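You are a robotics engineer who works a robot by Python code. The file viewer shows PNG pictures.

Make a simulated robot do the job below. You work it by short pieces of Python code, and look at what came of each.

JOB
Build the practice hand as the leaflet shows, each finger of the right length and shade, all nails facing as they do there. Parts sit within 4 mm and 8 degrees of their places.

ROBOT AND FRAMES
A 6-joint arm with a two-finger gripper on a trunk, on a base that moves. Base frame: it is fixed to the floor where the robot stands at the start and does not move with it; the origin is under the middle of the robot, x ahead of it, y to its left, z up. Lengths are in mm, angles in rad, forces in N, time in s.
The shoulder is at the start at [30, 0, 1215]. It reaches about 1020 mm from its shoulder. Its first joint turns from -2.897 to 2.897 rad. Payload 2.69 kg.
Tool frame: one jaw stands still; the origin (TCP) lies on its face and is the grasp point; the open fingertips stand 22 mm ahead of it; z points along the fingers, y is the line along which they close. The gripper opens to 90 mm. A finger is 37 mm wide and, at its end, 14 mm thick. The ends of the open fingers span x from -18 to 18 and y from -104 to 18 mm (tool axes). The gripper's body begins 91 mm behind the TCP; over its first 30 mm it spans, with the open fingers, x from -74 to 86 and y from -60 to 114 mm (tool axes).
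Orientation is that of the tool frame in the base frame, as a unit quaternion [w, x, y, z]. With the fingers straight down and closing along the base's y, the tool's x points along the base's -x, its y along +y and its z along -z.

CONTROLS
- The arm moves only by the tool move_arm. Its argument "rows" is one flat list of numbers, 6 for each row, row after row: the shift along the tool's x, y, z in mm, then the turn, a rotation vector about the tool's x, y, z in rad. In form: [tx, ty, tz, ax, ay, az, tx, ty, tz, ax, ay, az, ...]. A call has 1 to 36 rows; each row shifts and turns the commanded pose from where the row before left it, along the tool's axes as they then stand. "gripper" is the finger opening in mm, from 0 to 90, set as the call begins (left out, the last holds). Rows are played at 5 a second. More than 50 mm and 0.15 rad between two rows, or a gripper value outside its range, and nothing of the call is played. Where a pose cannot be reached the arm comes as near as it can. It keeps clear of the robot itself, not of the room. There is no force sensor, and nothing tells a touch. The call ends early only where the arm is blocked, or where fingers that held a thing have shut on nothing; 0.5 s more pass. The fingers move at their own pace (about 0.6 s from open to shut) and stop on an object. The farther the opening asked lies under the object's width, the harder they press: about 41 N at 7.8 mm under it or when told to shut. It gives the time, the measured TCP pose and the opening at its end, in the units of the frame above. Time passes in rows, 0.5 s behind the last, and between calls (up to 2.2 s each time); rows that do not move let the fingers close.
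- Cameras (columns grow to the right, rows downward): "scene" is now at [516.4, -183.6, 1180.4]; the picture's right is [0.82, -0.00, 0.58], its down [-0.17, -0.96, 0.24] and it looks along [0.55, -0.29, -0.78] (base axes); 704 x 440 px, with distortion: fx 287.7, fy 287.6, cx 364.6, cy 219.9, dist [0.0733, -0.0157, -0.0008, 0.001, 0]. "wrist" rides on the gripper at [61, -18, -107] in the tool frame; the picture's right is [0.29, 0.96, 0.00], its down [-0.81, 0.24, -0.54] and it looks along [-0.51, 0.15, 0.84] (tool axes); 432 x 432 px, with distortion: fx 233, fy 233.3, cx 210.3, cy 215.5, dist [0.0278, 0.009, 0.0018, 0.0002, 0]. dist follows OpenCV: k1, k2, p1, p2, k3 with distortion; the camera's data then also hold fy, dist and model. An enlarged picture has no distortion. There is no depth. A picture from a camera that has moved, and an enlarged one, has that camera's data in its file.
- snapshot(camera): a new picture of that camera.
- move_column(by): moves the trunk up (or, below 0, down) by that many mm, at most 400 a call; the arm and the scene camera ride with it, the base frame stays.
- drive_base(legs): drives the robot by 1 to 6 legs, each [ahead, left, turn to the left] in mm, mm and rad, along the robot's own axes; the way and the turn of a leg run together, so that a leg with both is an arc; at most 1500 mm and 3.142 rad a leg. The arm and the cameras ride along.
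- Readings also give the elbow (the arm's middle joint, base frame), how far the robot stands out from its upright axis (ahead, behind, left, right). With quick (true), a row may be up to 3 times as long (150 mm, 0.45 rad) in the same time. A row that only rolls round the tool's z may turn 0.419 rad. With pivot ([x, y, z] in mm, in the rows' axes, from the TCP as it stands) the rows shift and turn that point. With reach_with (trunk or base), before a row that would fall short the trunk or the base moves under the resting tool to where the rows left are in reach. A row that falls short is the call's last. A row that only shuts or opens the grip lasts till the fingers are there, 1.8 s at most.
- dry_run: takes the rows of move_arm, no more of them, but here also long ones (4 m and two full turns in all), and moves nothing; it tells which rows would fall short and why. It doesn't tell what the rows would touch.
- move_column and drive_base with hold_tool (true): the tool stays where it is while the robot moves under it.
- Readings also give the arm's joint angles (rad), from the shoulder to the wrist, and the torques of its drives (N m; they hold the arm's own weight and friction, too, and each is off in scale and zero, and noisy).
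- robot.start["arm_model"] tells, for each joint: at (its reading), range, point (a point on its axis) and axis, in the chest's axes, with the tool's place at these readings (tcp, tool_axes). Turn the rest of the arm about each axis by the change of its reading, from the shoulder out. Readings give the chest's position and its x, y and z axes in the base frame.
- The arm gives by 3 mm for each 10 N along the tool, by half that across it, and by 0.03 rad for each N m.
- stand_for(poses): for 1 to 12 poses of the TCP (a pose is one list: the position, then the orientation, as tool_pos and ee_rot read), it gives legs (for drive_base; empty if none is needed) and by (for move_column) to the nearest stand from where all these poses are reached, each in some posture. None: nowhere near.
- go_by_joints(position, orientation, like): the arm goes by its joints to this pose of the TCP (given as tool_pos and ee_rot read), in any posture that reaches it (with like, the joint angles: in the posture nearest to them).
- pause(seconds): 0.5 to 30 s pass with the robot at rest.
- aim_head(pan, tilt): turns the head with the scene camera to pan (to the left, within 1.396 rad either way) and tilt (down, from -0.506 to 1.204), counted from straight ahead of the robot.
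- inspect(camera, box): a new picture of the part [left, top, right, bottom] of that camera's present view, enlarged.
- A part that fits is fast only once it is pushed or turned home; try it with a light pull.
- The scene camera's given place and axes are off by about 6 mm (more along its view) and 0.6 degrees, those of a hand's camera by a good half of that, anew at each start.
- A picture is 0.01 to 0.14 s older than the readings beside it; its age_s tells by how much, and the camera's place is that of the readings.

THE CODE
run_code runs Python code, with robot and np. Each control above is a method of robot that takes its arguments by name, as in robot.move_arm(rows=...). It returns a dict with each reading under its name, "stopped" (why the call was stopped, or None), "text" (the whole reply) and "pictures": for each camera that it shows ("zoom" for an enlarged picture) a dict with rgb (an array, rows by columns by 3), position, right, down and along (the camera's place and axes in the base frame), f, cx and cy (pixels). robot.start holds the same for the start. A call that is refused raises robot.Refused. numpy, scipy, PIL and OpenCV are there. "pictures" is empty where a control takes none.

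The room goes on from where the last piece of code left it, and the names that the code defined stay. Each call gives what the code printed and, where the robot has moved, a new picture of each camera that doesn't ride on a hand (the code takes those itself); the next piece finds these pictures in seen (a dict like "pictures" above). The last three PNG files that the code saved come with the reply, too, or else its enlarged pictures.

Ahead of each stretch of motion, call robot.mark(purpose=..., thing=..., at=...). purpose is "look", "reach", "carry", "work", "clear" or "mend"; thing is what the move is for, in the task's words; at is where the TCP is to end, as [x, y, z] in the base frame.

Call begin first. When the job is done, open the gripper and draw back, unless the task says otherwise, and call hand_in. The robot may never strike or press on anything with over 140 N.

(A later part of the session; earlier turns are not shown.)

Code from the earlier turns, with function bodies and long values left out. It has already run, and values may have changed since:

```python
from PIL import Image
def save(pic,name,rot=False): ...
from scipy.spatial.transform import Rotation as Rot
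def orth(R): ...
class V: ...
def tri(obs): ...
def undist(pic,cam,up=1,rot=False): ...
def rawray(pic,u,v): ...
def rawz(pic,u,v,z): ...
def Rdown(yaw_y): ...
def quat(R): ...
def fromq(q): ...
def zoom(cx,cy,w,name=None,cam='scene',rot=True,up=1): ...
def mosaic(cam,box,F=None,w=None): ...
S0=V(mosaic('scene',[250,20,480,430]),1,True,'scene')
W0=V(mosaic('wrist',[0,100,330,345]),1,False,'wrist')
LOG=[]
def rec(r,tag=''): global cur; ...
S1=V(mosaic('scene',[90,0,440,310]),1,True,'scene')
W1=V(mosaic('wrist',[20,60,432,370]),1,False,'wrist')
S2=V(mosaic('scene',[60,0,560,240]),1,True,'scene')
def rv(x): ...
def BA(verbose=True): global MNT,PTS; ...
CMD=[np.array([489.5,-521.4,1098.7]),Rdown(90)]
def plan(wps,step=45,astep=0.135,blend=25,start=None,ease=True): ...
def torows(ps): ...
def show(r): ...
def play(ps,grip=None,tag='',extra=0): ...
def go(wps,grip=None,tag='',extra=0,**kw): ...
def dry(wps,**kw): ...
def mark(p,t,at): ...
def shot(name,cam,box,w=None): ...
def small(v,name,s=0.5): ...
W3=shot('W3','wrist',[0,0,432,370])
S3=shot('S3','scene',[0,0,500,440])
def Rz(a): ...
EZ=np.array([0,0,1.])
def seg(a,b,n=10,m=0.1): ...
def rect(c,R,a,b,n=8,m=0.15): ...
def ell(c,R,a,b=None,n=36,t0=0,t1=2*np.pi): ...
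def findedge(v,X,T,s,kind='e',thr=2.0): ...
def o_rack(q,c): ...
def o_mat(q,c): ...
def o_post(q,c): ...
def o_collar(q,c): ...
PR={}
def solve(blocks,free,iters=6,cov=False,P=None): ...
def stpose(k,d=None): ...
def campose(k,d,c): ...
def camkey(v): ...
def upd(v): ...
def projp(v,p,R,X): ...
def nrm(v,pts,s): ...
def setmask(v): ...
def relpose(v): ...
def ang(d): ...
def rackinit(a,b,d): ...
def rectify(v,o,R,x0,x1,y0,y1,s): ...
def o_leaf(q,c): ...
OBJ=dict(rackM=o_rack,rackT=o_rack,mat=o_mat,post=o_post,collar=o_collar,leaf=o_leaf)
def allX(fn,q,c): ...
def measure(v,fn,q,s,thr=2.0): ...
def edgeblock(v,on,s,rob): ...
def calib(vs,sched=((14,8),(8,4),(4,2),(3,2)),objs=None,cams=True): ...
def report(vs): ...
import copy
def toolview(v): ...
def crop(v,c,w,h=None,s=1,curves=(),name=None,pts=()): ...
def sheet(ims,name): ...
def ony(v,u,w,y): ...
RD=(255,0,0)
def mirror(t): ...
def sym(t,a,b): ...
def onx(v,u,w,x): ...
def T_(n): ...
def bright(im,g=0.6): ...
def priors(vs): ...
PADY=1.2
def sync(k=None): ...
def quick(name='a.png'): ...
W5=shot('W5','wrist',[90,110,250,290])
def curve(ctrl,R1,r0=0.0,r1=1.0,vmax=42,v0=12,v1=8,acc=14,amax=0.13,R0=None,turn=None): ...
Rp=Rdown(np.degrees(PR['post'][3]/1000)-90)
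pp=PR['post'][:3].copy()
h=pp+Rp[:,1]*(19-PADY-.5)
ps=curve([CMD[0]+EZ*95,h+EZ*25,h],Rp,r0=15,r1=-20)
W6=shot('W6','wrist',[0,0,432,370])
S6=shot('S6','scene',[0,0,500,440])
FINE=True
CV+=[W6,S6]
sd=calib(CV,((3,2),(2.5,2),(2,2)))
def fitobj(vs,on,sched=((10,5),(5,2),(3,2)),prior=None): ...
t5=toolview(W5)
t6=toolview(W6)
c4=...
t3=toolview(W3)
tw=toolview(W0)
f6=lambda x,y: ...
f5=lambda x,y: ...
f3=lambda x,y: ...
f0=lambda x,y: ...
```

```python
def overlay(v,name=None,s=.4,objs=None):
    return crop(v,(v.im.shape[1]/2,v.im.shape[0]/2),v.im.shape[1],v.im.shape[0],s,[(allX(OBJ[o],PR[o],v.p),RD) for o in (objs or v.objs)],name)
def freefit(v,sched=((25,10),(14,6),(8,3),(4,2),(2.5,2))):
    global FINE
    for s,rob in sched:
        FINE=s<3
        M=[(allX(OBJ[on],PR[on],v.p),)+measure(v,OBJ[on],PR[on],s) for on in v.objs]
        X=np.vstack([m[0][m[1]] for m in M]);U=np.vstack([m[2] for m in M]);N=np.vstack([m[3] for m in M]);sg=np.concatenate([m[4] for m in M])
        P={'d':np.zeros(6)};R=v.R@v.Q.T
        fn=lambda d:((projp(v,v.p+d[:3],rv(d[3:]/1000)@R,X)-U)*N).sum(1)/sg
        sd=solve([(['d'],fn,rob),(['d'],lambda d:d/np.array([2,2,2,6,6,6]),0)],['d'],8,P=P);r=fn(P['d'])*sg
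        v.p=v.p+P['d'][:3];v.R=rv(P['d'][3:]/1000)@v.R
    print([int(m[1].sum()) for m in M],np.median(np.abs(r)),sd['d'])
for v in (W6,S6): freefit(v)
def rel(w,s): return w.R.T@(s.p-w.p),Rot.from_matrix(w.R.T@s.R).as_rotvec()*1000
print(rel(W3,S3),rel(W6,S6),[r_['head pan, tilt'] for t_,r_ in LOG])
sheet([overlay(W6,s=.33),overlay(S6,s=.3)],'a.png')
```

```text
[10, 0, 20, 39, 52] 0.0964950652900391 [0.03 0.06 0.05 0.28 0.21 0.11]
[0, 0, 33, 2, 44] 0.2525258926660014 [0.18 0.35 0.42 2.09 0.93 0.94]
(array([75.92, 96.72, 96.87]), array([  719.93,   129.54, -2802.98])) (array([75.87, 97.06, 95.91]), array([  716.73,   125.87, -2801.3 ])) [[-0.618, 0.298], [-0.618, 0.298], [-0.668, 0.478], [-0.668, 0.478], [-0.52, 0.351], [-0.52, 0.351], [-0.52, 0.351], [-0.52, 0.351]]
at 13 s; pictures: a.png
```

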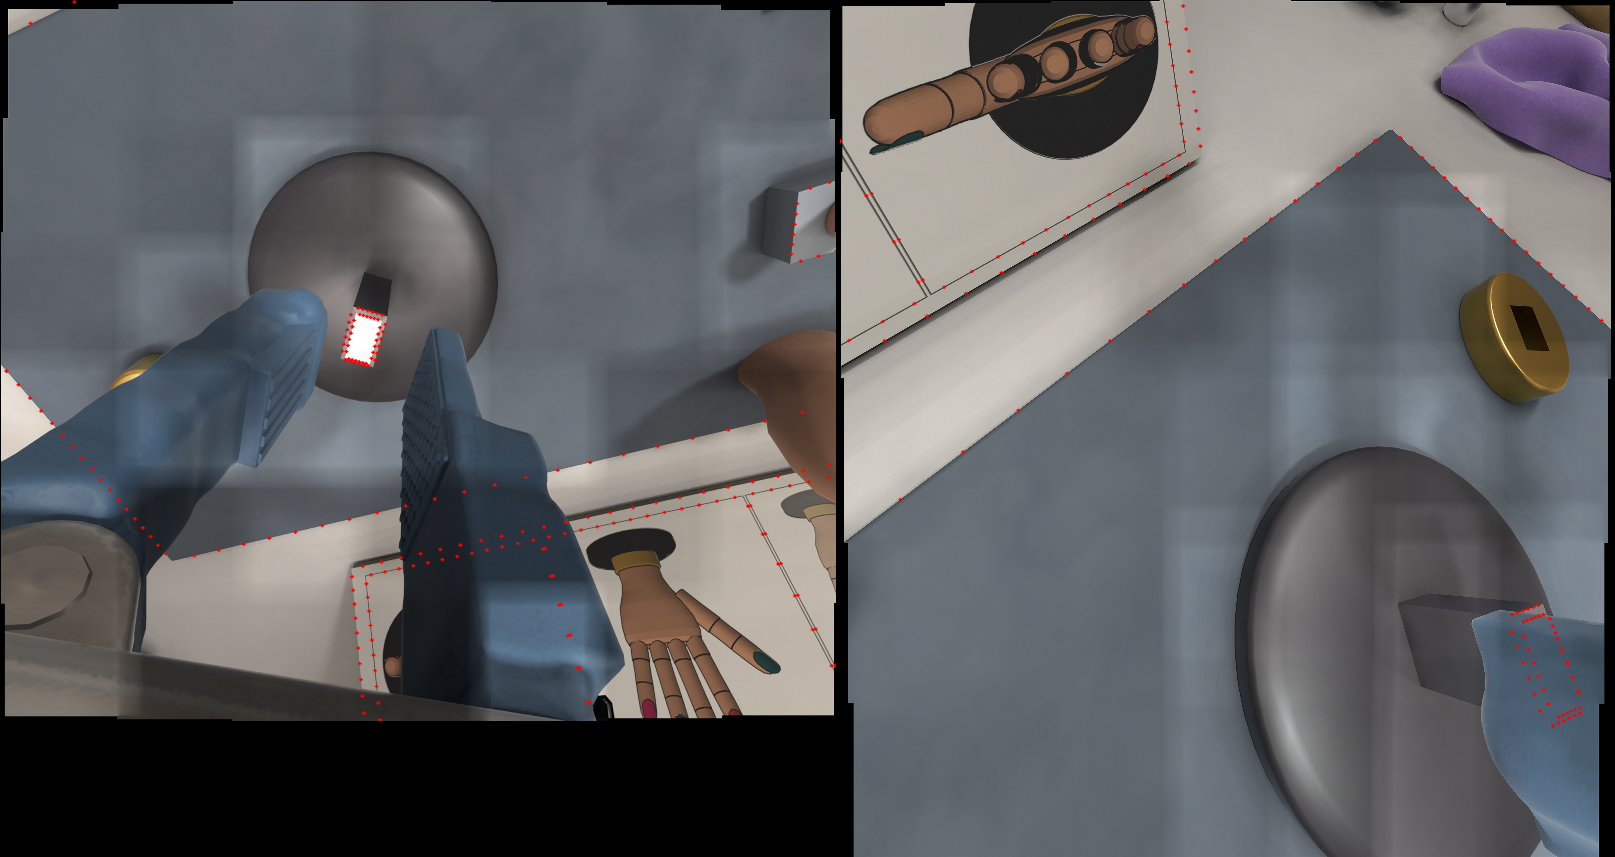

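```python
def priors(vs):
    B=[(['ms'],lambda m:m/np.array([6,6,10,8,8,8.]),0),(['mw'],lambda m:m/np.array([3,3,5,4.5,4.5,4.5]),0),(['cw'],lambda c:np.array([(c[2]+108.68)/0.02]),0)]
    for k in {v.k for v in vs}: B.append((['st%d'%k],lambda d:d/np.array([.9,.9,.9,3.5,3.5,3.5]),3))
    for v in vs:
        def fn(d,c,m,v=v):
            p,R=campose(v.k,d,c)
            return np.r_[(p-v.p0-v.R0@m[:3])/.7,Rot.from_matrix(R@(v.R0@rv(m[3:]/1000)).T).as_rotvec()*1000/2]
        B.append((['st%d'%v.k,camkey(v),'mw' if v.cam=='wrist' else 'ms'],fn,0))
    return B
def torus_sil(c0,R,Rm,r,cam,n=60,Rm2=None):
    t=2*np.pi*(np.arange(n)+.5)/n;b=Rm if Rm2 is None else Rm2
    C=c0+np.outer(Rm*np.cos(t),R[:,0])+np.outer(b*np.sin(t),R[:,1])
    er=np.outer(b*np.cos(t),R[:,0])+np.outer(Rm*np.sin(t),R[:,1]);er/=np.linalg.norm(er,axis=1)[:,None];d=cam-C
    a=(d*er).sum(1);h=d@R[:,2];N=er*h[:,None]-np.outer(a,R[:,2]);N/=np.linalg.norm(N,axis=1)[:,None]
    return C+r*N,np.cross(R[:,2],er),a<0
def o_disc(q,c):
    X,T,far=torus_sil(q[:3],np.eye(3),q[3],q[4],c,71);return [(X,T,'e',np.where(far,.8,99))]
OBJ['disc']=o_disc;PR['disc']=np.r_[PR['post'][:2],814.3,55,3]
for v in (S0,W0,S1,S2,W6,S6,W3): upd(v)
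print(np.linalg.norm(W6.onz(603/.4,340/.4,814)[:2]-PR['post'][:2]))
PR['disc'][3]=np.linalg.norm(W6.onz(603/.4,340/.4,814)[:2]-PR['post'][:2])-3
fitobj([S0,W0,S1,S2,W6,W3],'disc',prior=[2,2,2,2,1]);print(PR['disc'])
for v in (S0,W0,S1,S2,W6,S6,W3): v.objs=v.objs+['disc']
FINE=False;sd=calib(CV,((7,4),(4,3)));FINE=True;sd=calib(CV,((2.5,2),(2,2)));report(CV)
for k in ('cw','cs','post','disc','mat'): print(k,PR[k],sd[k][:6])
fitobj([S6],'collar2',prior=[5,5,.1,100,.05,.05]);print(PR['collar2'])
sync(7)
Rc=Rdown(np.degrees(PR['collar2'][3]/1000)-90);cc=PR['collar2'][:3]
g=cc+Rc[:,1]*(19-PADY+2.5);g[2]=895
mark('mend','gold wrist collar',[g[0],g[1],828.5])
ps=curve([(CMD[0]+g)/2+EZ*20,g+EZ*22,g],Rc,r0=0,r1=-15);print(len(ps))
r=play(ps,grip=56,tag='hover collar again')
W8=shot('W8','wrist',[0,0,432,370]);S8=shot('S8','scene',[0,100,400,440])
```

```text
53.5969639498796
[ 652.88 -440.1   811.38   52.29    2.57]
s 0 [-0.73  0.39  0.49 -1.16 -1.3  -1.6 ] rackM 60 0.09; rackT 61 0.07; mat 71 0.40; post 48 0.09; collar 32 0.06; leaf 177 0.07; disc 37 0.18
w 0 [-0.73  0.39  0.49 -1.16 -1.3  -1.6 ] rackM 28 0.07; rackT 15 0.20; mat 35 0.49; post 42 0.19; leaf 103 0.11; disc 40 0.27
s 1 [ 0.02  0.35 -0.05 -1.58  0.32 -1.46] rackM 7 0.26; mat 64 0.14; post 48 0.04; collar 32 0.04; leaf 96 0.06; disc 47 0.20
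w 1 [ 0.02  0.35 -0.05 -1.58  0.32 -1.46] rackM 43 0.17; rackT 48 0.09; mat 93 0.70; collar 32 0.37; leaf 112 0.14
s 2 [ 0.  0. -0.  0.  0. -0.] mat 55 0.12; post 48 0.08; collar 32 0.03; leaf 148 0.11; disc 47 0.18
s 4 [-0.44 -0.37 -0.24  0.1   2.64 -0.73] mat 32 0.26; collar 32 0.23; leaf 1 0.34
w 4 [-0.44 -0.37 -0.24  0.1   2.64 -0.73] mat 39 0.18; collar 32 0.22; leaf 57 0.10; disc 16 0.29
w 7 [ 0.14 -0.51 -0.2   3.47 -4.65  4.3 ] rackM 6 0.15; mat 19 1.45; post 34 0.13; leaf 47 0.36; disc 4 1.78
s 7 [ 0.14 -0.51 -0.2   3.47 -4.65  4.3 ] mat 26 0.75; post 1 0.25; leaf 34 0.58; disc 20 0.75
cw [  63.59  -20.63 -108.68 -485.91 -361.25 1239.1 ] [0.73 0.73 0.02 2.04 2.03 2.55]
cs [  -41.76    90.92   -79.88   777.23   507.5  -2901.45] [0.85 0.83 0.31 3.04 2.96 2.55]
post [ 652.79 -439.98  863.04 2249.94    8.56    4.56    1.49    1.56] [0.63 0.61 0.62 2.56 0.02 0.01]
disc [ 652.7  -440.03  811.74   53.3     1.55] [0.65 0.6  0.7  0.53 0.55]
mat [ 683.89 -351.54  799.33 1277.72  290.48  130.24] [0.77 0.72 0.71 1.88 0.49 0.23]
[ 636.9  -568.78  821.17 2141.58   10.23    6.18]
sync: true-cmd [ 1.2 -0.8  1.3] [-2.27  2.54  1.5 ]
6
t 14.4 pos [653.4, -557.7, 896.9] err(tool) [ 0.4  -0.43 -1.9 ] mrad [2.71 0.8  0.59] w 56.3 stop None 
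  tq [0.8, -32.27, 1.4, -8.25, -0.09, -0.01, -0.29] q [0.478, 1.061, 0.0, 1.309, -0.002, 0.77, 0.525] trunk [-283.0, 257.0]
at 14 s; pictures: scene, 397_zoom.png, 398_zoom.png, 399_zoom.png
```

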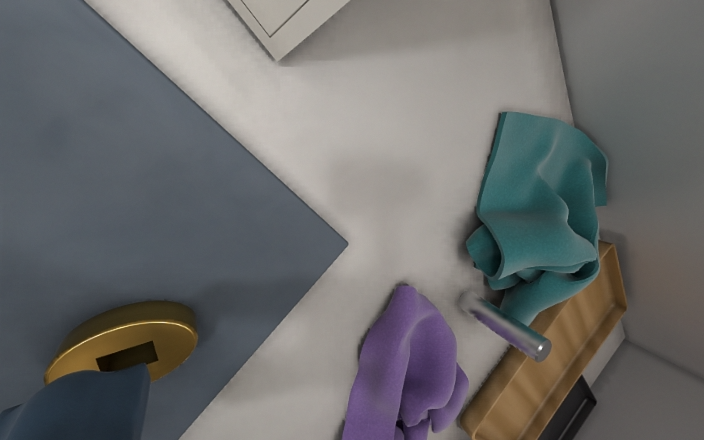

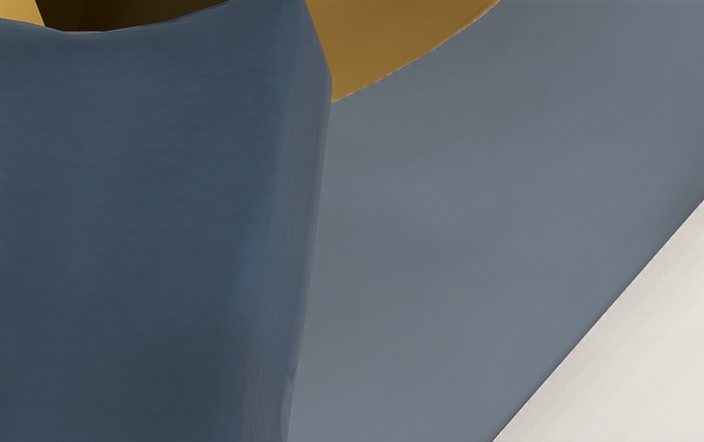

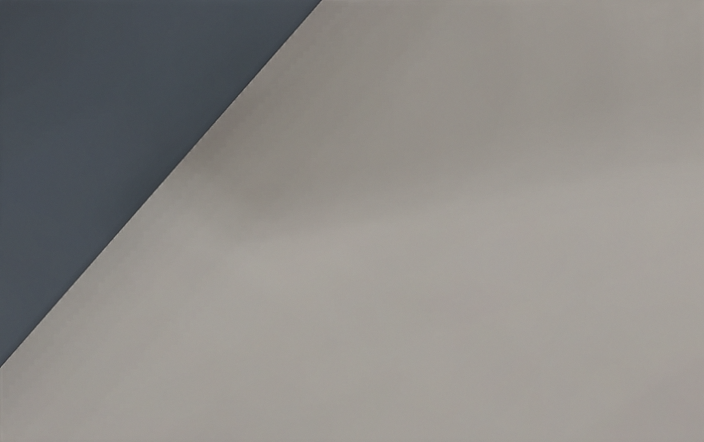

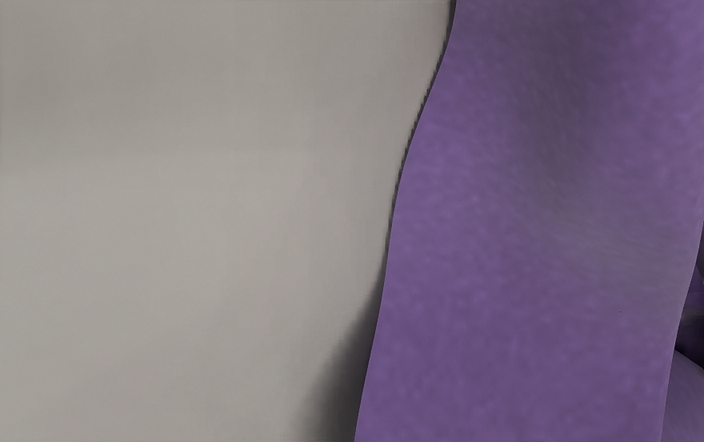

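```python
ts=toolview(S3)
FL=[[(846,826),(872,815.5)],[(885,814.5),(1000,826)],[(845,840),(856,885)],[(858,990),(868,1018)],[(885,1042),(915,1075)]]
FX=[seg(ts.onz(a[0]*2.5,a[1]*2.5,25),ts.onz(b[0]*2.5,b[1]*2.5,25),12,.05) for a,b in FL]
def fingeroff(v):
    t=toolview(v);t.mask=None;o=[]
    for X,T in FX:
        ok,m,n=findedge(t,X,T,8);d=((m-t.proj(X))*n).sum(1);o.append(np.where(ok,d,np.nan))
    return np.array(o)
F3=fingeroff(S3)
for v in (S6,S8): print(np.nanmedian(fingeroff(v)-F3,1))
for v in (W8,S8): v.objs=['mat','post','leaf','disc','collar2']
S6.objs+=['collar2']
FINE=False;calib([W8,S8],((20,10),(10,4),(5,2)),objs=['collar2'],cams=False);report([W8,S8])
def resid(v,on,s=6):
    ok,m,n,sg=measure(v,OBJ[on],PR[on],s);X=allX(OBJ[on],PR[on],v.p)[ok]
    return dict(zip(np.where(ok)[0].tolist(),np.round(((v.proj(X)-m)*n).sum(1),1).tolist()))
for v in (W6,S6):
    for on in ('mat','disc'): print(v.cam,on,resid(v,on))
sheet([overlay(W8,s=.33),crop(W6,W6.proj(PR['disc'][:3]),900,900,.8,[(allX(o_disc,PR['disc'],W6.p),RD)])],'a.png')
```

```text
[ 1.62  1.67  0.24 -0.2   0.85]
[ 1.16  0.89 -0.15 -0.38  0.3 ]
w 8 [ 0.47 -0.53 -0.87  1.51 -1.53 -1.82] mat 33 0.37; post 26 0.09; leaf 37 0.11; disc 23 0.43; collar2 32 0.28
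s 8 [ 0.47 -0.53 -0.87  1.51 -1.53 -1.82] mat 23 1.29; collar2 19 0.26
wrist mat {24: 3.7, 42: 0.4, 43: 0.6, 44: 0.5, 59: 0.8, 60: 0.7, 61: 0.8, 62: 0.9, 63: 0.9, 64: 0.9, 65: 0.9, 66: 0.8, 67: 0.7, 73: 0.9, 74: 0.8, 75: 0.9, 76: 0.9, 77: 0.8, 78: 0.6, 79: 0.8}
wrist disc {4: 6.1, 18: 5.9, 33: -4.7, 34: -6.0, 35: -5.6, 36: -5.8, 42: -6.0, 43: -6.0, 44: -5.8, 45: -5.1, 60: 0.2, 61: 0.9, 62: 1.0, 63: 1.4, 64: 2.0, 65: 2.3, 66: 2.6}
scene mat {42: 0.5, 43: 0.3, 44: 0.2, 45: 0.1, 46: -0.0, 47: -0.2, 48: -0.4, 49: -0.4, 50: -0.7, 51: -0.8, 52: -0.9, 53: -1.1, 54: -1.2, 55: -1.4, 56: -1.4, 57: -1.5, 58: -1.6, 59: -1.7, 60: -0.7, 61: -0.2, 62: 0.3, 63: 0.7, 64: 1.2, 65: 2.1, 66: 2.6, 67: 3.4, 68: 4.1, 69: 5.2, 70: 6.1, 71: 2.4, 72: 3.8, 73: 5.0}
scene disc {42: 0.1, 43: -0.8, 44: -1.1, 45: -0.9, 46: -1.4, 47: -1.8, 48: -1.5, 49: -1.9, 50: -2.6, 51: -2.2, 52: -2.4, 53: -3.4, 54: -2.7, 55: -2.7, 56: -3.3, 57: -2.5, 58: -2.3, 59: -3.0, 60: -2.0, 61: -1.6}
at 14 s; pictures: a.png
```

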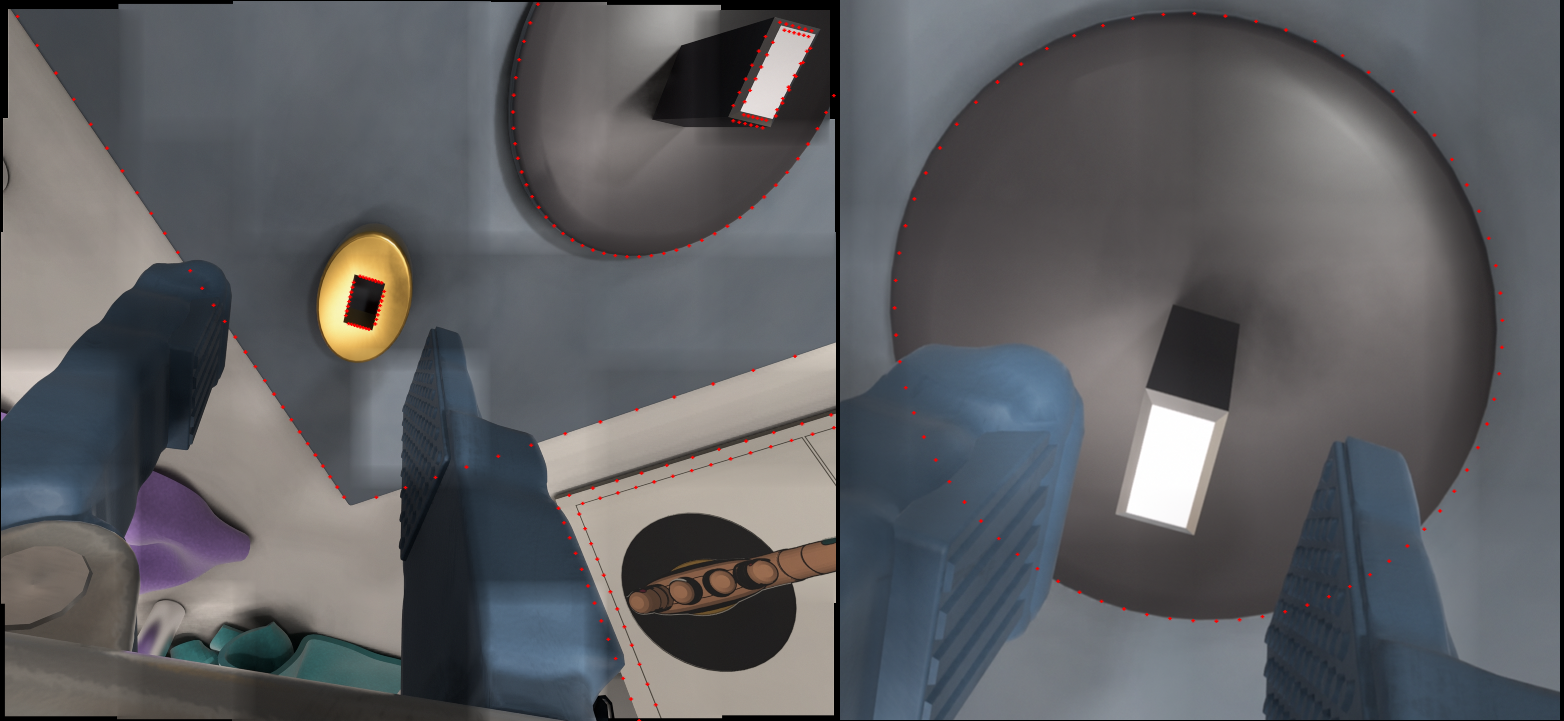

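```python
def headfix(v):
    v.dpan=0.
    if v.cam=='scene' and v.k>2:
        d=np.nanmedian((fingeroff(v)-F3)[:2])
        X,T=FX[1];t=toolview(v);uv=t.proj(X);tt=t.proj(X+T*.2)-uv;tt/=np.linalg.norm(tt,axis=1)[:,None];n=np.stack([-tt[:,1],tt[:,0]],1)
        A=np.array([9,0,-175.]);X2=(X-A)@rv([0,-1e-3,0]).T+A;k=((t.proj(X2)-uv)*n).sum(1).mean()
        if np.isfinite(d): v.dpan=d/k*1e-3
def campv(v,d,c):
    p,R=stpose(v.k,d);cp=c[:3];cR=rv(c[3:]/1000);dp=getattr(v,'dpan',0)
    if dp: A=np.array([9,0,-175.]);D=rv([0,dp,0]);cp=A+D@(cp-A);cR=D@cR
    return p+R@cp,R@cR
def upd(v):
    PR.setdefault('st%d'%v.k,np.zeros(6))
    if not hasattr(v,'dpan'): headfix(v)
    v.p,R=campv(v,None,PR[camkey(v)]);v.R=R@v.Q
FINEONLY={'post'}
def edgeblock(v,on,s,rob):
    if on in FINEONLY and s>4: return None
    ok,m,n,sg=measure(v,OBJ[on],PR[on],s)
    v.meas=getattr(v,'meas',{});v.meas.pop(on,None)
    if ok.sum()==0: return None
    cache={};fine=FINE;cp=v.p.copy()
    def fn(d,c,q):
        global FINE
        p,R=campv(v,d,c);key=q.tobytes()
        if key not in cache:
            if len(cache)>60: cache.clear()
            f0=FINE;FINE=fine;cache[key]=allX(OBJ[on],q,cp)[ok];FINE=f0
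        return ((projp(v,p,R,cache[key])-m)*n).sum(1)/sg
    v.meas[on]=(m,n,fn,sg)
    return (['st%d'%v.k,camkey(v),on],fn,rob)
_cal=calib
def calib(vs,sched,objs=None,cams=True):
    global FINE
    for s in sched:
        FINE=s[0]<=3;sd=_cal(vs,(s,),objs,cams)
    return sd
def initst(vs):
    PR['st%d'%vs[0].k]=np.zeros(6);solve(priors(vs),['st%d'%vs[0].k])
C0=[S0,W0,S1,W1,S2,S3,W3]
sd=calib(C0,((6,3),(4,2),(2.5,2),(2,2)));report(C0);print(PR['disc'])
for vs in ([W6,S6],[W8,S8]):
    initst(vs);calib(vs,((20,12),(14,8),(8,4),(5,3),(3,2)),objs=['collar2'],cams=False);report(vs)
CV=C0+[W6,S6,W8,S8]
sd=calib(CV,((6,4),(5,3),(3,3),(2.5,2),(2,2)));report(CV[5:])
for k in ('cw','cs','post','disc','mat','collar2','collar'): print(k,PR[k],sd[k][:6])
def none(): Image.new('RGB',(8,8)).save('n.png')
```

```text
s 0 [-0.59  0.24  0.63  0.28 -0.91 -0.29] rackM 60 0.08; rackT 61 0.07; mat 72 0.07; post 48 0.04; collar 32 0.09; leaf 190 0.04; disc 37 0.12
w 0 [-0.59  0.24  0.63  0.28 -0.91 -0.29] rackM 28 0.10; rackT 15 0.19; mat 37 0.21; post 42 0.09; leaf 103 0.10; disc 40 0.13
s 1 [ 0.01  0.33 -0.14  0.02  0.33 -0.09] rackM 7 0.03; mat 64 0.15; post 48 0.05; collar 32 0.09; leaf 106 0.05; disc 47 0.12
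w 1 [ 0.01  0.33 -0.14  0.02  0.33 -0.09] rackM 41 0.13; rackT 48 0.07; mat 95 0.94; collar 32 0.32; leaf 112 0.11
s 2 [ 0.  0. -0.  0. -0. -0.] mat 55 0.15; post 48 0.07; collar 32 0.12; leaf 180 0.06; disc 47 0.12
s 4 [-0.34 -0.77 -0.37  0.52  0.55  0.38] mat 32 0.78; collar 32 0.04; leaf 1 0.05
w 4 [-0.34 -0.77 -0.37  0.52  0.55  0.38] mat 39 0.18; collar 32 0.13; leaf 59 0.10; disc 16 0.22
[ 652.46 -440.42  811.66   52.46    2.38]
w 7 [ 1.55  0.19  0.12 -0.84 -1.6   1.49] rackM 10 0.20; mat 19 0.26; post 39 0.09; leaf 52 0.40; disc 34 0.30
s 7 [ 1.55  0.19  0.12 -0.84 -1.6   1.49] mat 33 0.82; leaf 36 1.39; disc 19 1.42; collar2 32 0.04
w 8 [ 0.78 -0.84 -0.84  1.79 -2.44 -0.73] mat 32 0.18; post 48 0.16; leaf 40 0.06; disc 23 0.29; collar2 32 0.36
s 8 [ 0.78 -0.84 -0.84  1.79 -2.44 -0.73] mat 25 0.36; collar2 19 0.31
s 4 [-1.   -0.79 -0.09  0.25  1.53  1.  ] mat 32 0.95; collar 32 0.15; leaf 1 0.57
w 4 [-1.   -0.79 -0.09  0.25  1.53  1.  ] mat 39 0.28; collar 32 0.29; leaf 59 0.11; disc 16 0.21
w 7 [ 0.6  -0.07  0.44 -0.04 -0.95  1.19] rackM 10 0.25; mat 20 1.38; post 30 0.22; leaf 52 0.12; disc 34 0.44
s 7 [ 0.6  -0.07  0.44 -0.04 -0.95  1.19] mat 31 0.99; leaf 44 0.55; disc 20 0.50; collar2 32 0.18
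w 8 [ 0.11 -0.61 -0.24  0.95 -0.49 -1.07] mat 32 0.15; post 19 0.13; leaf 40 0.12; disc 23 0.54; collar2 32 0.08
s 8 [ 0.11 -0.61 -0.24  0.95 -0.49 -1.07] mat 25 1.04; collar2 19 0.06
cw [  63.7   -21.2  -108.68 -484.36 -362.3  1240.49] [0.67 0.67 0.02 1.79 1.8  2.36]
cs [  -41.05    89.64   -79.08   777.31   511.87 -2900.93] [0.8  0.77 0.26 2.66 2.53 2.34]
post [ 652.16 -440.41  863.34 2249.05    8.56    4.85    1.5     1.53] [0.61 0.59 0.54 2.51 0.02 0.01]
disc [ 651.2  -440.84  812.49   52.97    1.75] [0.62 0.58 0.61 0.45 0.46]
mat [ 681.83 -352.65  801.28 1278.37  289.14  129.56] [0.75 0.69 0.62 1.84 0.45 0.21]
collar2 [ 634.78 -569.62  822.09 2137.39   10.22    6.21] [0.52 0.5  0.58 2.3  0.02 0.01]
collar [ 631.79 -592.52  822.08 1916.86   10.2     6.21] [0.52 0.49 0.58 2.24 0.02 0.01]
at 14 s; pictures: none, as the robot has not moved
```

```python
PR['iw']=np.zeros(3);PR['is']=np.zeros(3)
def ikey(v): return 'iw' if v.cam=='wrist' else 'is'
def upd(v):
    PR.setdefault('st%d'%v.k,np.zeros(6))
    if not hasattr(v,'K0'): v.K0=(v.f,v.cx,v.cy)
    if not hasattr(v,'mask'): setmask(v)
    if not hasattr(v,'dpan'): headfix(v)
    i=PR[ikey(v)]/1000;v.f=v.K0[0]*(1+i[0]);v.cx=v.K0[1]+v.K0[0]*i[1];v.cy=v.K0[2]+v.K0[0]*i[2]
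    v.p,R=campv(v,None,PR[camkey(v)]);v.R=R@v.Q
CS_REF=np.r_[ts.p,Rot.from_matrix(ts.R@S3.Q.T).as_rotvec()*1000]
def fingeroff(v):
    t=copy.copy(v);t.p=CS_REF[:3];t.R=rv(CS_REF[3:]/1000)@v.Q;t.mask=None;o=[]
    if hasattr(v,'K0'): t.f,t.cx,t.cy=v.K0
    for X,T in FX:
        ok,m,n=findedge(t,X,T,8);d=((m-t.proj(X))*n).sum(1);o.append(np.where(ok,d,np.nan))
    return np.array(o)
def edgeblock(v,on,s,rob):
    if on in FINEONLY and s>4: return None
    ok,m,n,sg=measure(v,OBJ[on],PR[on],s)
    v.meas=getattr(v,'meas',{});v.meas.pop(on,None)
    if ok.sum()==0: return None
    cache={};fine=FINE;cp=v.p.copy();f0,cx0,cy0=v.K0
    def fn(d,c,q,i=None):
        global FINE
        i=(PR[ikey(v)] if i is None else i)/1000
        p,R=campv(v,d,c);key=q.tobytes()
        if key not in cache:
            if len(cache)>60: cache.clear()
            f_=FINE;FINE=fine;cache[key]=allX(OBJ[on],q,cp)[ok];FINE=f_
        x=(cache[key]-p)@(R@v.Q);uv=f0*((1+i[0])*x[:,:2]/x[:,2:]+i[1:])+[cx0,cy0]
        return ((uv-m)*n).sum(1)/sg
    v.meas[on]=(m,n,fn,sg)
    return (['st%d'%v.k,camkey(v),on,ikey(v)],fn,rob)
def calib(vs,sched,objs=None,cams=True,extra=()):
    global FINE
    for s,rob in sched:
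        FINE=s<=3
        B=priors(vs)+[(['iw'],lambda i:i/10,0),(['is'],lambda i:i/10,0),(['post','disc'],lambda a,b:(a[:2]-b[:2])/.05,0)]+list(extra)
        for v in vs:
            upd(v);B+=[b for b in (edgeblock(v,on,s,rob) for on in v.objs) if b]
        free=sorted({k for b in B for k in b[0] if k.startswith('st') and k[2:].isdigit() or (cams and k in('cw','cs','csA','csB','ms','mw','iw','is')) or (k in OBJ and (objs is None or k in objs))})
        sd=solve(B,free,4)
    for v in vs: upd(v)
    return sd
PR['post'][4:]=[8.55,4.55,1.5,1.53]
sd=calib(CV,((10,10),(8,8),(6,6),(5,4)));report(CV)
for k in ('iw','is','cw','cs','post','disc','mat','collar2','collar'): print(k,PR[k],sd[k][:6])
sheet([crop(v,v.proj(PR['post'][:3]),w,w,330/w,[(allX(o_post,PR['post'],v.p),RD)]) for v,w in ((S0,130),(W0,130),(S2,200),(W6,260),(W8,400))],'a.png')
```

```text
s 0 [-0.84  0.06  0.07 -0.13 -0.1  -0.64] post 37 2.99; rackM 61 0.07; rackT 65 0.09; mat 73 0.23; collar 32 0.06; leaf 118 0.09; disc 37 0.31
w 0 [-0.84  0.06  0.07 -0.13 -0.1  -0.64] post 42 2.22; rackM 29 0.10; rackT 16 0.25; mat 37 0.32; leaf 69 0.10; disc 40 0.19
s 1 [-0.05  0.44 -0.44  0.26  1.19  0.35] post 30 0.91; rackM 5 0.05; mat 64 0.21; collar 32 0.06; leaf 83 0.06; disc 47 0.20
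w 1 [-0.05  0.44 -0.44  0.26  1.19  0.35] rackM 47 0.23; rackT 53 0.10; mat 97 0.37; collar 32 0.35; leaf 64 0.10
s 2 [-0. -0.  0.  0. -0.  0.] post 30 1.05; mat 55 0.45; collar 32 0.04; leaf 106 0.07; disc 46 0.14
s 4 [-0.8  -0.49  0.18 -0.64  2.08  0.82] mat 32 0.49; collar 32 0.12; leaf 2 1.52
w 4 [-0.8  -0.49  0.18 -0.64  2.08  0.82] mat 39 0.15; collar 32 0.18; leaf 57 0.12; disc 16 0.27
w 7 [ 0.59  0.16  0.59 -0.4  -0.34  0.93] post 30 3.72; rackM 10 0.14; mat 20 0.44; leaf 41 0.17; disc 34 0.15
s 7 [ 0.59  0.16  0.59 -0.4  -0.34  0.93] mat 33 0.40; leaf 38 0.15; disc 20 0.34; collar2 32 0.13
w 8 [ 0.09 -0.48 -0.3   0.76 -1.79 -0.84] post 19 6.88; mat 32 0.30; leaf 35 0.04; disc 22 0.32; collar2 32 0.12
s 8 [ 0.09 -0.48 -0.3   0.76 -1.79 -0.84] mat 25 0.37; collar2 19 0.09
iw [-1.58 -2.12 -0.29] [1.37 0.58 0.92]
is [ 4.6   0.55 -2.41] [1.17 0.57 0.86]
cw [  63.59  -21.48 -108.68 -483.73 -363.07 1239.36] [0.71 0.68 0.02 1.93 1.91 2.38]
cs [  -40.66    89.82   -80.26   779.28   511.47 -2901.82] [0.82 0.78 0.46 2.84 2.61 2.37]
post [ 651.01 -440.69  863.34 2249.05    8.55    4.55    1.5     1.53] [   0.63    0.61 1000.   1000.   1000.   1000.  ]
disc [ 651.01 -440.69  812.7    52.71    2.05] [0.63 0.6  0.67 0.47 0.48]
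mat [ 681.42 -352.46  801.57 1280.17  289.11  129.65] [0.76 0.72 0.66 1.86 0.49 0.22]
collar2 [ 634.75 -569.5   822.38 2139.22   10.23    6.21] [0.53 0.53 0.65 2.35 0.02 0.01]
collar [ 631.85 -592.33  822.61 1918.49   10.21    6.21] [0.52 0.53 0.64 2.25 0.02 0.01]
at 14 s; pictures: a.png
```

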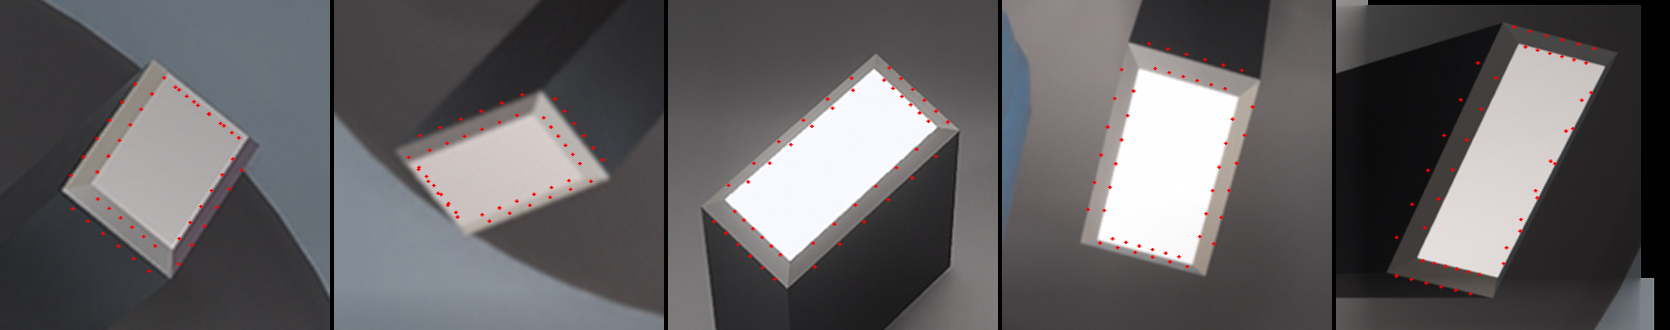

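```python
c4=[T_('pt%d'%i) for i in (1,2,3,4)];print(np.mean(c4,0))
PR['post'][:3]=np.mean(c4,0)+EZ*1.53
fitobj([S0,W0,S1,S2,W6,W8],'post',((3,2),(3,2)),prior=[2,2,2,20,.01,.01,.01,.01]);print(PR['post'])
sd=calib(CV,((4,4),(4,3),(3,3),(3,2),(2.5,2),(2,2)));report(CV)
for k in ('iw','is','cw','cs','post','disc','mat','collar2','collar','rackM','rackT','leaf'): print(k,PR[k],sd[k][:6])
tw=toolview(W0);print('fixed',sym(tw,(1308,416),(1222,650))[0],sym(tw,(1350,815),(1214,1110))[0],tri([(tw,(1390,430)),(mirror(toolview(S3)),(843*2.5,830*2.5))]))
```

```text
[ 650.94 -440.56  862.94]
[ 651.09 -440.7   864.22 2251.74    8.53    4.54    1.5     1.53]
s 0 [-0.93  0.01  0.28  0.1  -0.49 -0.38] rackM 60 0.05; rackT 61 0.05; mat 71 0.28; post 48 0.04; collar 32 0.05; leaf 119 0.06; disc 37 0.33
w 0 [-0.93  0.01  0.28  0.1  -0.49 -0.38] rackM 28 0.12; rackT 15 0.22; mat 35 0.38; post 42 0.14; leaf 74 0.12; disc 40 0.15
s 1 [-0.15  0.55 -0.31  0.34  1.02  0.3 ] rackM 7 0.07; mat 64 0.28; post 48 0.05; collar 32 0.05; leaf 83 0.07; disc 47 0.19
w 1 [-0.15  0.55 -0.31  0.34  1.02  0.3 ] rackM 41 0.14; rackT 48 0.07; mat 94 0.49; collar 32 0.35; leaf 67 0.09
s 2 [-0.  0.  0.  0.  0.  0.] mat 55 0.33; post 48 0.06; collar 32 0.04; leaf 116 0.08; disc 47 0.11
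s 4 [-0.88 -0.59  0.03 -0.19  2.05  0.83] mat 32 0.84; collar 32 0.11; leaf 1 0.25
w 4 [-0.88 -0.59  0.03 -0.19  2.05  0.83] mat 39 0.15; collar 32 0.20; leaf 57 0.13; disc 16 0.23
w 7 [ 0.72  0.16  0.47 -0.83 -0.24  0.67] rackM 10 0.15; mat 20 0.40; post 39 0.13; leaf 41 0.17; disc 34 0.22
s 7 [ 0.72  0.16  0.47 -0.83 -0.24  0.67] mat 33 0.34; post 2 0.10; leaf 38 0.17; disc 20 0.57; collar2 32 0.16
w 8 [ 0.07 -0.54 -0.32  1.07 -1.42 -0.75] mat 33 0.18; post 48 0.07; leaf 37 0.04; disc 23 0.36; collar2 32 0.11
s 8 [ 0.07 -0.54 -0.32  1.07 -1.42 -0.75] mat 25 0.52; collar2 19 0.12
iw [-0.23 -1.49 -0.46] [0.87 0.47 0.76]
is [ 3.4   0.36 -1.98] [0.9  0.51 0.73]
cw [  63.96  -21.43 -108.68 -484.06 -362.68 1239.77] [0.68 0.67 0.02 1.84 1.85 2.36]
cs [  -40.68    89.83   -79.81   778.13   511.86 -2901.51] [0.81 0.76 0.32 2.72 2.57 2.35]
post [ 651.02 -440.48  864.14 2250.67    8.52    4.53    1.51    1.53] [0.6  0.58 0.56 2.14 0.02 0.01]
disc [ 651.03 -440.52  812.48   52.7     2.04] [0.61 0.58 0.63 0.45 0.46]
mat [ 681.58 -352.32  801.38 1279.32  289.08  129.55] [0.73 0.69 0.63 1.84 0.47 0.21]
collar2 [ 634.65 -569.35  822.11 2138.72   10.23    6.21] [0.51 0.51 0.6  2.32 0.02 0.01]
collar [ 631.77 -592.15  822.29 1917.91   10.2     6.21] [0.5  0.5  0.6  2.24 0.02 0.01]
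rackM [ 751.24 -190.75  820.   1278.8    99.7    13.98] [0.99 0.92 0.61 1.82 0.16 0.03]
rackT [ 665.26 -164.81  820.04 1278.74   99.72   13.95] [0.97 0.88 0.62 1.81 0.17 0.03]
leaf [  804.37  -562.84   805.74 -1862.48  1047.58   400.15   136.49   -10.93     9.71     6.77     9.14] [0.7  0.73 0.62 1.82 0.97 0.64]
fixed [14.8   0.56 28.44] [ 14.4    0.62 -38.41] (array([15.54,  9.15, 27.27]), array([0.64, 0.64]))
at 14 s; pictures: none, as the robot has not moved
```

```python
PR['leaf'][6:8]=[130.32,1.41]
_pri2=priors
def priors(vs): return _pri2(vs)+[(['leaf'],lambda q:np.array([(q[7]-1.41)/.02]),0),(['post'],lambda q:(q[4:]-[8.52,4.52,1.5,1.52])/.03,0)]
sd=calib(CV,((2.5,2),(2,2)));print(PR['collar2'],PR['mat'],PR['cw'])
PADY=0.6;TIPZ=28.3
sync(8)
Rc=Rdown(np.degrees(PR['collar2'][3]/1000)-90);cc=PR['collar2'][:3]
g=cc+Rc[:,1]*(19-PADY);g[2]=cc[2]+8.3
mark('mend','gold wrist collar',g)
play(curve([g+Rc[:,1]*2.5+EZ*15,g+Rc[:,1]*1.3],Rc,v1=5),tag='at collar')
r=play([],grip=0,extra=2,tag='grip collar')
def inhand_collar(v):
    t=toolview(v);t.mask=None
    q=np.array(HC)
    def mdl(q): return rect(q[:3],rv(q[3:]/1000),10.22,6.21,10)
    for s,rob in ((25,10),(10,4),(4,2)):
        X,T=mdl(q);ok,m,n=findedge(t,X,T,s,thr=6);P={'q':q}
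        solve([(['q'],lambda q:((t.proj(mdl(q)[0])-m)*n).sum(1)[ok]/.3,rob),(['q'],lambda q:q[3:5]/30,0)],['q'],8,P=P);q=P['q']
    return q
HC=[0,-18.4,8.3,0,0,0]
Wa=shot('Wa','wrist',[120,140,240,270]);upd(Wa);print(inhand_collar(Wa))
mark('carry','gold wrist collar',[665,-429,847])
play(curve([CMD[0]+EZ*25],Rc,v0=3,vmax=10),tag='lift collar')
Wb=shot('Wb','wrist',[120,140,240,270]);upd(Wb);print(inhand_collar(Wb));sheet([Wa.im[::2,::2],Wb.im[::2,::2]],'a.png')
```

```text
[ 634.64 -569.44  822.13 2138.76   10.23    6.21] [ 681.61 -352.35  801.44 1279.21  289.11  129.54] [  63.87  -21.4  -108.68 -484.35 -362.31 1239.73]
sync: true-cmd [-0.12 -0.71 -1.57] [0.91 1.   1.23]
t 15.7 pos [653.0, -557.8, 830.8] err(tool) [-0.06  2.04 -0.37] mrad [ 2.71  0.79 -2.22] w 56.3 stop None 
  tq [0.97, -32.63, 1.47, -7.98, -0.06, -0.08, -0.25] q [0.478, 1.182, 0.0, 1.257, -0.002, 0.7, 0.525] trunk [-283.0, 257.0]
t 16.7 pos [653.0, -557.7, 830.3] err(tool) [0.03 2.09 0.13] mrad [ 2.55 -3.68 -1.26] w 36.1 stop None 
  tq [1.74, -32.79, 1.56, -8.12, -0.05, -0.03, -0.3] q [0.476, 1.18, 0.0, 1.262, -0.005, 0.693, 0.529] trunk [-283.0, 257.0]
[  0.84 -18.76   7.86  -0.86  15.81  -0.49]
t 17.7 pos [651.8, -558.9, 855.9] err(tool) [-0.34  0.43 -0.47] mrad [ 2.55 -3.68 -1.26] w 36.1 stop None 
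  tq [1.47, -31.28, 1.23, -8.49, 0.05, 0.08, -0.34] q [0.478, 1.129, 0.0, 1.292, -0.005, 0.712, 0.527] trunk [-283.0, 257.0]
[  0.85 -18.75   7.83  -2.24  15.49  -0.51]
at 18 s; pictures: scene, a.png
```

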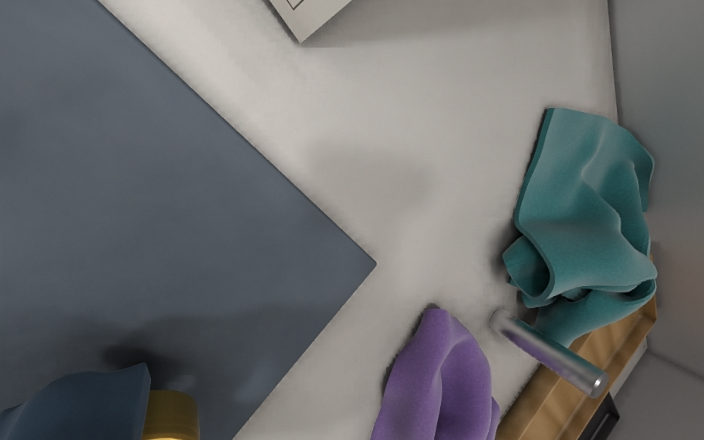

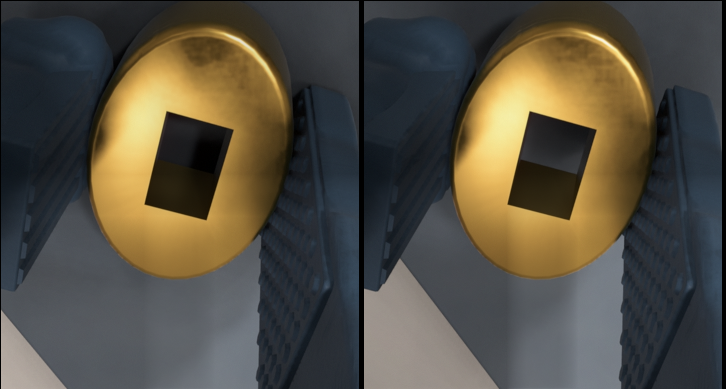

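```python
HC=inhand_collar(Wb)
Rp=Rdown(np.degrees(PR['post'][3]/1000)-90);pp=PR['post'][:3].copy()
h=pp-Rp@np.array([HC[0],HC[1],0]);h[2]=pp[2]+28.8+9
ps=curve([CMD[0]+EZ*62,h+EZ*22,h],Rp,r0=5,r1=-20,vmax=32,acc=9,v0=8,v1=6)
mark('carry','gold wrist collar',[h[0],h[1],847])
r=play(ps,tag='collar over post')
def pair(wbox=[0,0,432,370],sbox=[0,0,500,440],objs=None,free=(),tag=None):
    k=len(LOG)-1
    w=shot('W_%d'%k,'wrist',wbox);s=shot('S_%d'%k,'scene',sbox)
    for v in (w,s): v.objs=list(STATIC if objs is None else objs)
    initst([w,s]);calib([w,s],((20,12),(14,8),(8,4),(5,3),(3,2),(2.5,2)),objs=list(free),cams=False);report([w,s]);return w,s
STATIC=['rackM','rackT','mat','leaf','disc']
w,s=pair()
HC=inhand_collar(w);print(HC)
p,R=stpose(w.k);print('post in tool',R.T@(pp-p),Rot.from_matrix(R.T@Rp).as_rotvec()*1000)
sheet([crop(w,w.proj(pp),800,800,.8,[(allX(o_post,PR['post'],w.p),RD),(allX(o_disc,PR['disc'],w.p),RD)]),overlay(s,s=.225)],'a.png')
```

```text
t 20.0 pos [667.6, -428.6, 902.0] err(tool) [-0.28  1.65 -0.02] mrad [ 1.8  -0.86 -0.23] w 36.1 stop None 
  tq [1.77, -30.45, 1.51, -8.13, 0.11, -0.05, -0.39] q [0.284, 0.983, 0.0, 1.473, -0.003, 0.684, 0.609] trunk [-283.0, 257.0]
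w 12 [-0.33 -0.43  0.11 -0.39 -0.09  0.52] rackM 9 0.57; mat 18 0.95; leaf 51 0.63; disc 28 0.36
s 12 [-0.33 -0.43  0.11 -0.39 -0.09  0.52] mat 26 1.81; leaf 41 0.55; disc 15 0.48
[  0.77 -18.73   8.     1.69  10.93  -0.1 ]
post in tool [  1.33 -19.8   37.97] [-1.97  1.22  0.75]
at 20 s; pictures: scene, a.png
```

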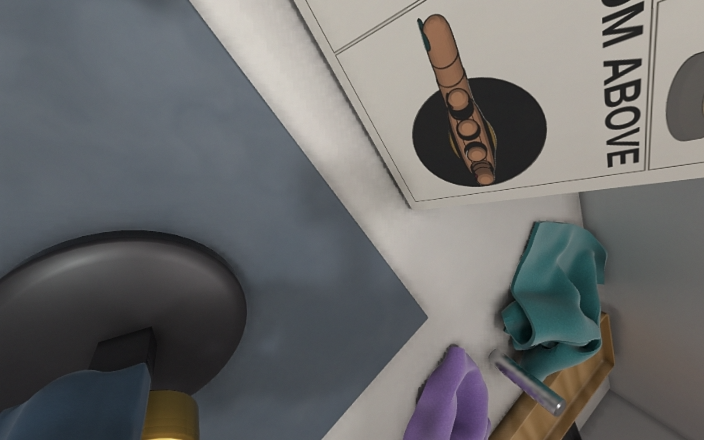

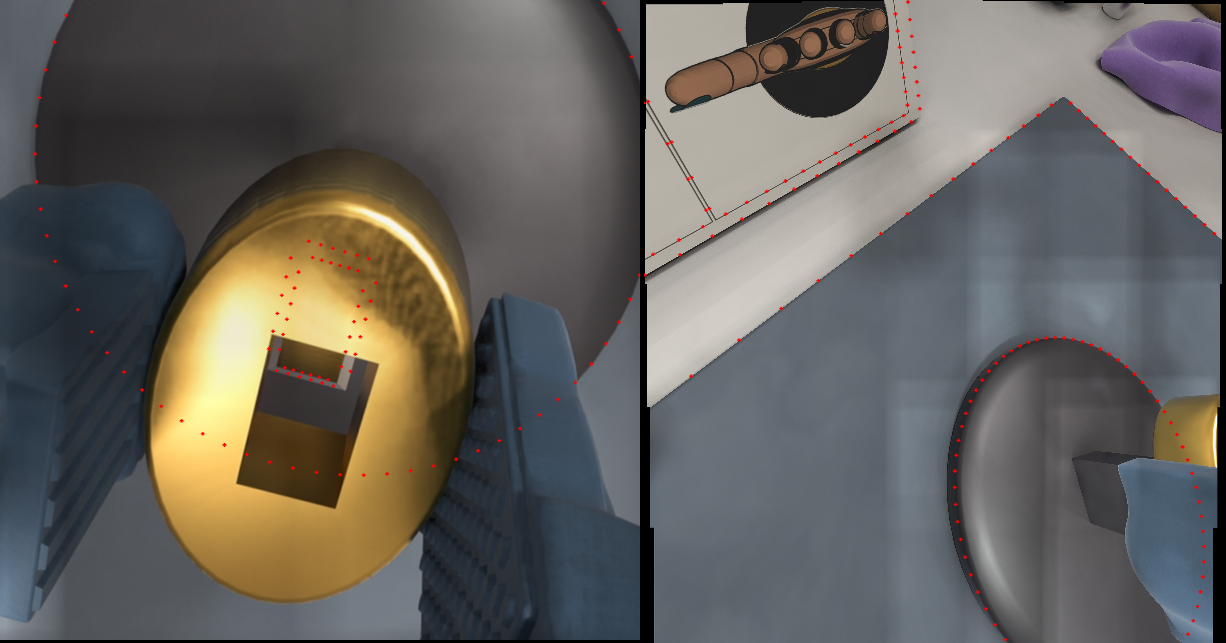

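```python
sync()
h=pp-Rp@np.array([HC[0]+.2,HC[1],0]);h[2]=pp[2]+28.8
play(curve([h+EZ*4,h+EZ*1,h-EZ*7],Rp,r1=.4,vmax=5,v0=4,v1=4),tag='collar started')
w,s=pair([90,40,432,330],[0,150,450,440])
HC2=inhand_collar(w);print(HC2)
p,R=stpose(w.k);print('true-cmd',CMD[1].T@(p-CMD[0]),'post in tool',R.T@(pp-p),Rot.from_matrix(R.T@Rp).as_rotvec()*1000)
sheet([crop(w,w.proj(pp),600,600,1,[(allX(o_post,PR['post'],w.p),RD)])],'a.png')
```

```text
sync: true-cmd [-0.41  1.12 -0.13] [ 1.97 -1.22 -0.75]
t 21.2 pos [665.9, -428.4, 886.2] err(tool) [ 1.06  0.47 -0.22] mrad [ 1.8  -0.86 -0.23] w 36.1 stop None 
  tq [2.04, -30.14, 1.24, -7.24, -0.04, 0.33, -0.29] q [0.284, 1.009, 0.0, 1.471, -0.003, 0.658, 0.609] trunk [-283.0, 257.0]
w 13 [-0.05 -1.03 -0.45  0.2  -0.03  1.07] rackM 2 1.20; mat 15 0.34; leaf 40 0.28; disc 26 0.39
s 13 [-0.05 -1.03 -0.45  0.2  -0.03  1.07] mat 26 2.08; leaf 12 0.64; disc 14 0.51
[  0.95 -18.73   7.69   0.2    9.18   0.16]
true-cmd [ 0.29 -0.22  0.22] post in tool [  0.72 -18.48  21.61] [-1.65  0.73  1.3 ]
at 21 s; pictures: scene, a.png
```

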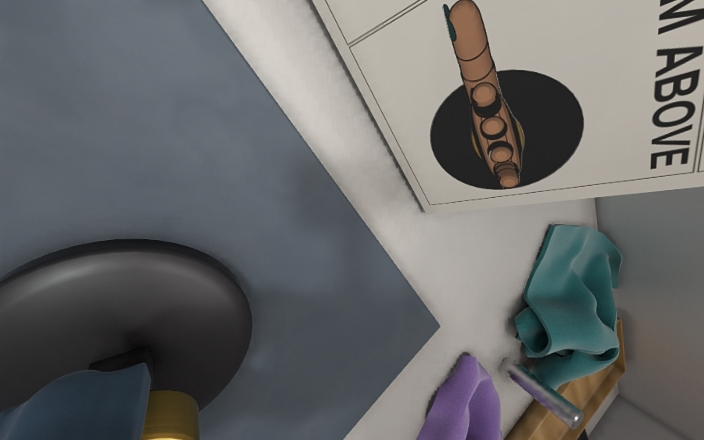

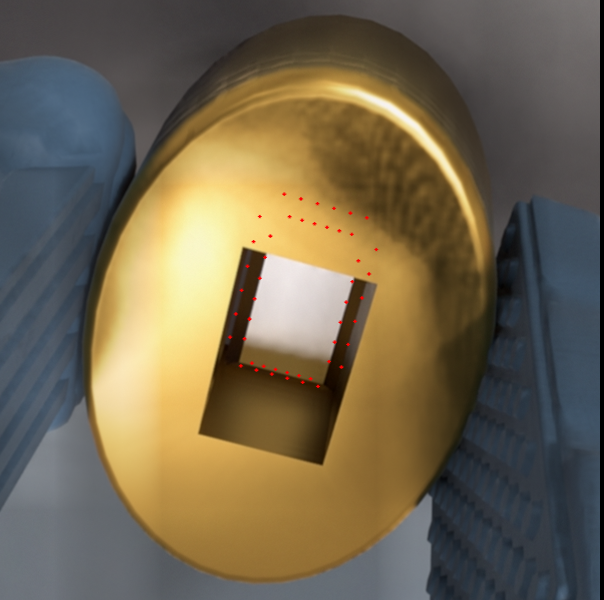

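```python
print(T_('pb1'),T_('pb2'))
h=CMD[0].copy();h[2]=847.3
mark('work','gold wrist collar',h)
play(curve([h-EZ*6],CMD[1],vmax=10,v0=6,v1=3,acc=4),tag='collar pressed')
w,s=pair([90,40,432,330],[0,150,450,440])
HC2=inhand_collar(w);print(HC2)
p,R=stpose(w.k);print(p,'true-cmd',CMD[1].T@(p-CMD[0]),'post in tool',R.T@(pp-p),Rot.from_matrix(R.T@Rp).as_rotvec()*1000)
sheet([crop(w,w.proj(pp-EZ*25),800,800,.75,[(allX(o_post,PR['post'],w.p),RD)])],'a.png')
```

```text
[ 649.27 -429.22  818.29] [ 639.95 -436.49  818.75]
t 22.6 pos [665.4, -429.3, 846.1] err(tool) [ 0.67 -0.48 -4.8 ] mrad [ 0.08 -4.47  0.63] w 36.1 stop None 
  tq [1.75, -23.21, 1.45, -5.14, -0.22, 0.23, -0.24] q [0.284, 1.087, 0.0, 1.436, -0.007, 0.613, 0.613] trunk [-283.0, 257.0]
w 14 [ 0.57 -0.37  0.38 -1.4   0.76  1.36] mat 13 1.49; leaf 22 0.25; disc 32 0.53
s 14 [ 0.57 -0.37  0.38 -1.4   0.76  1.36] mat 7 2.14; leaf 5 0.80; disc 6 2.47
[-3639.51   -14.27  -148.79     0.      -0.     202.19]
[ 665.97 -429.67  846.48] true-cmd [ 0.03 -0.27 -5.18] post in tool [  0.87 -18.49 -17.67] [-1.55  5.09  0.73]
at 23 s; pictures: scene, a.png
```

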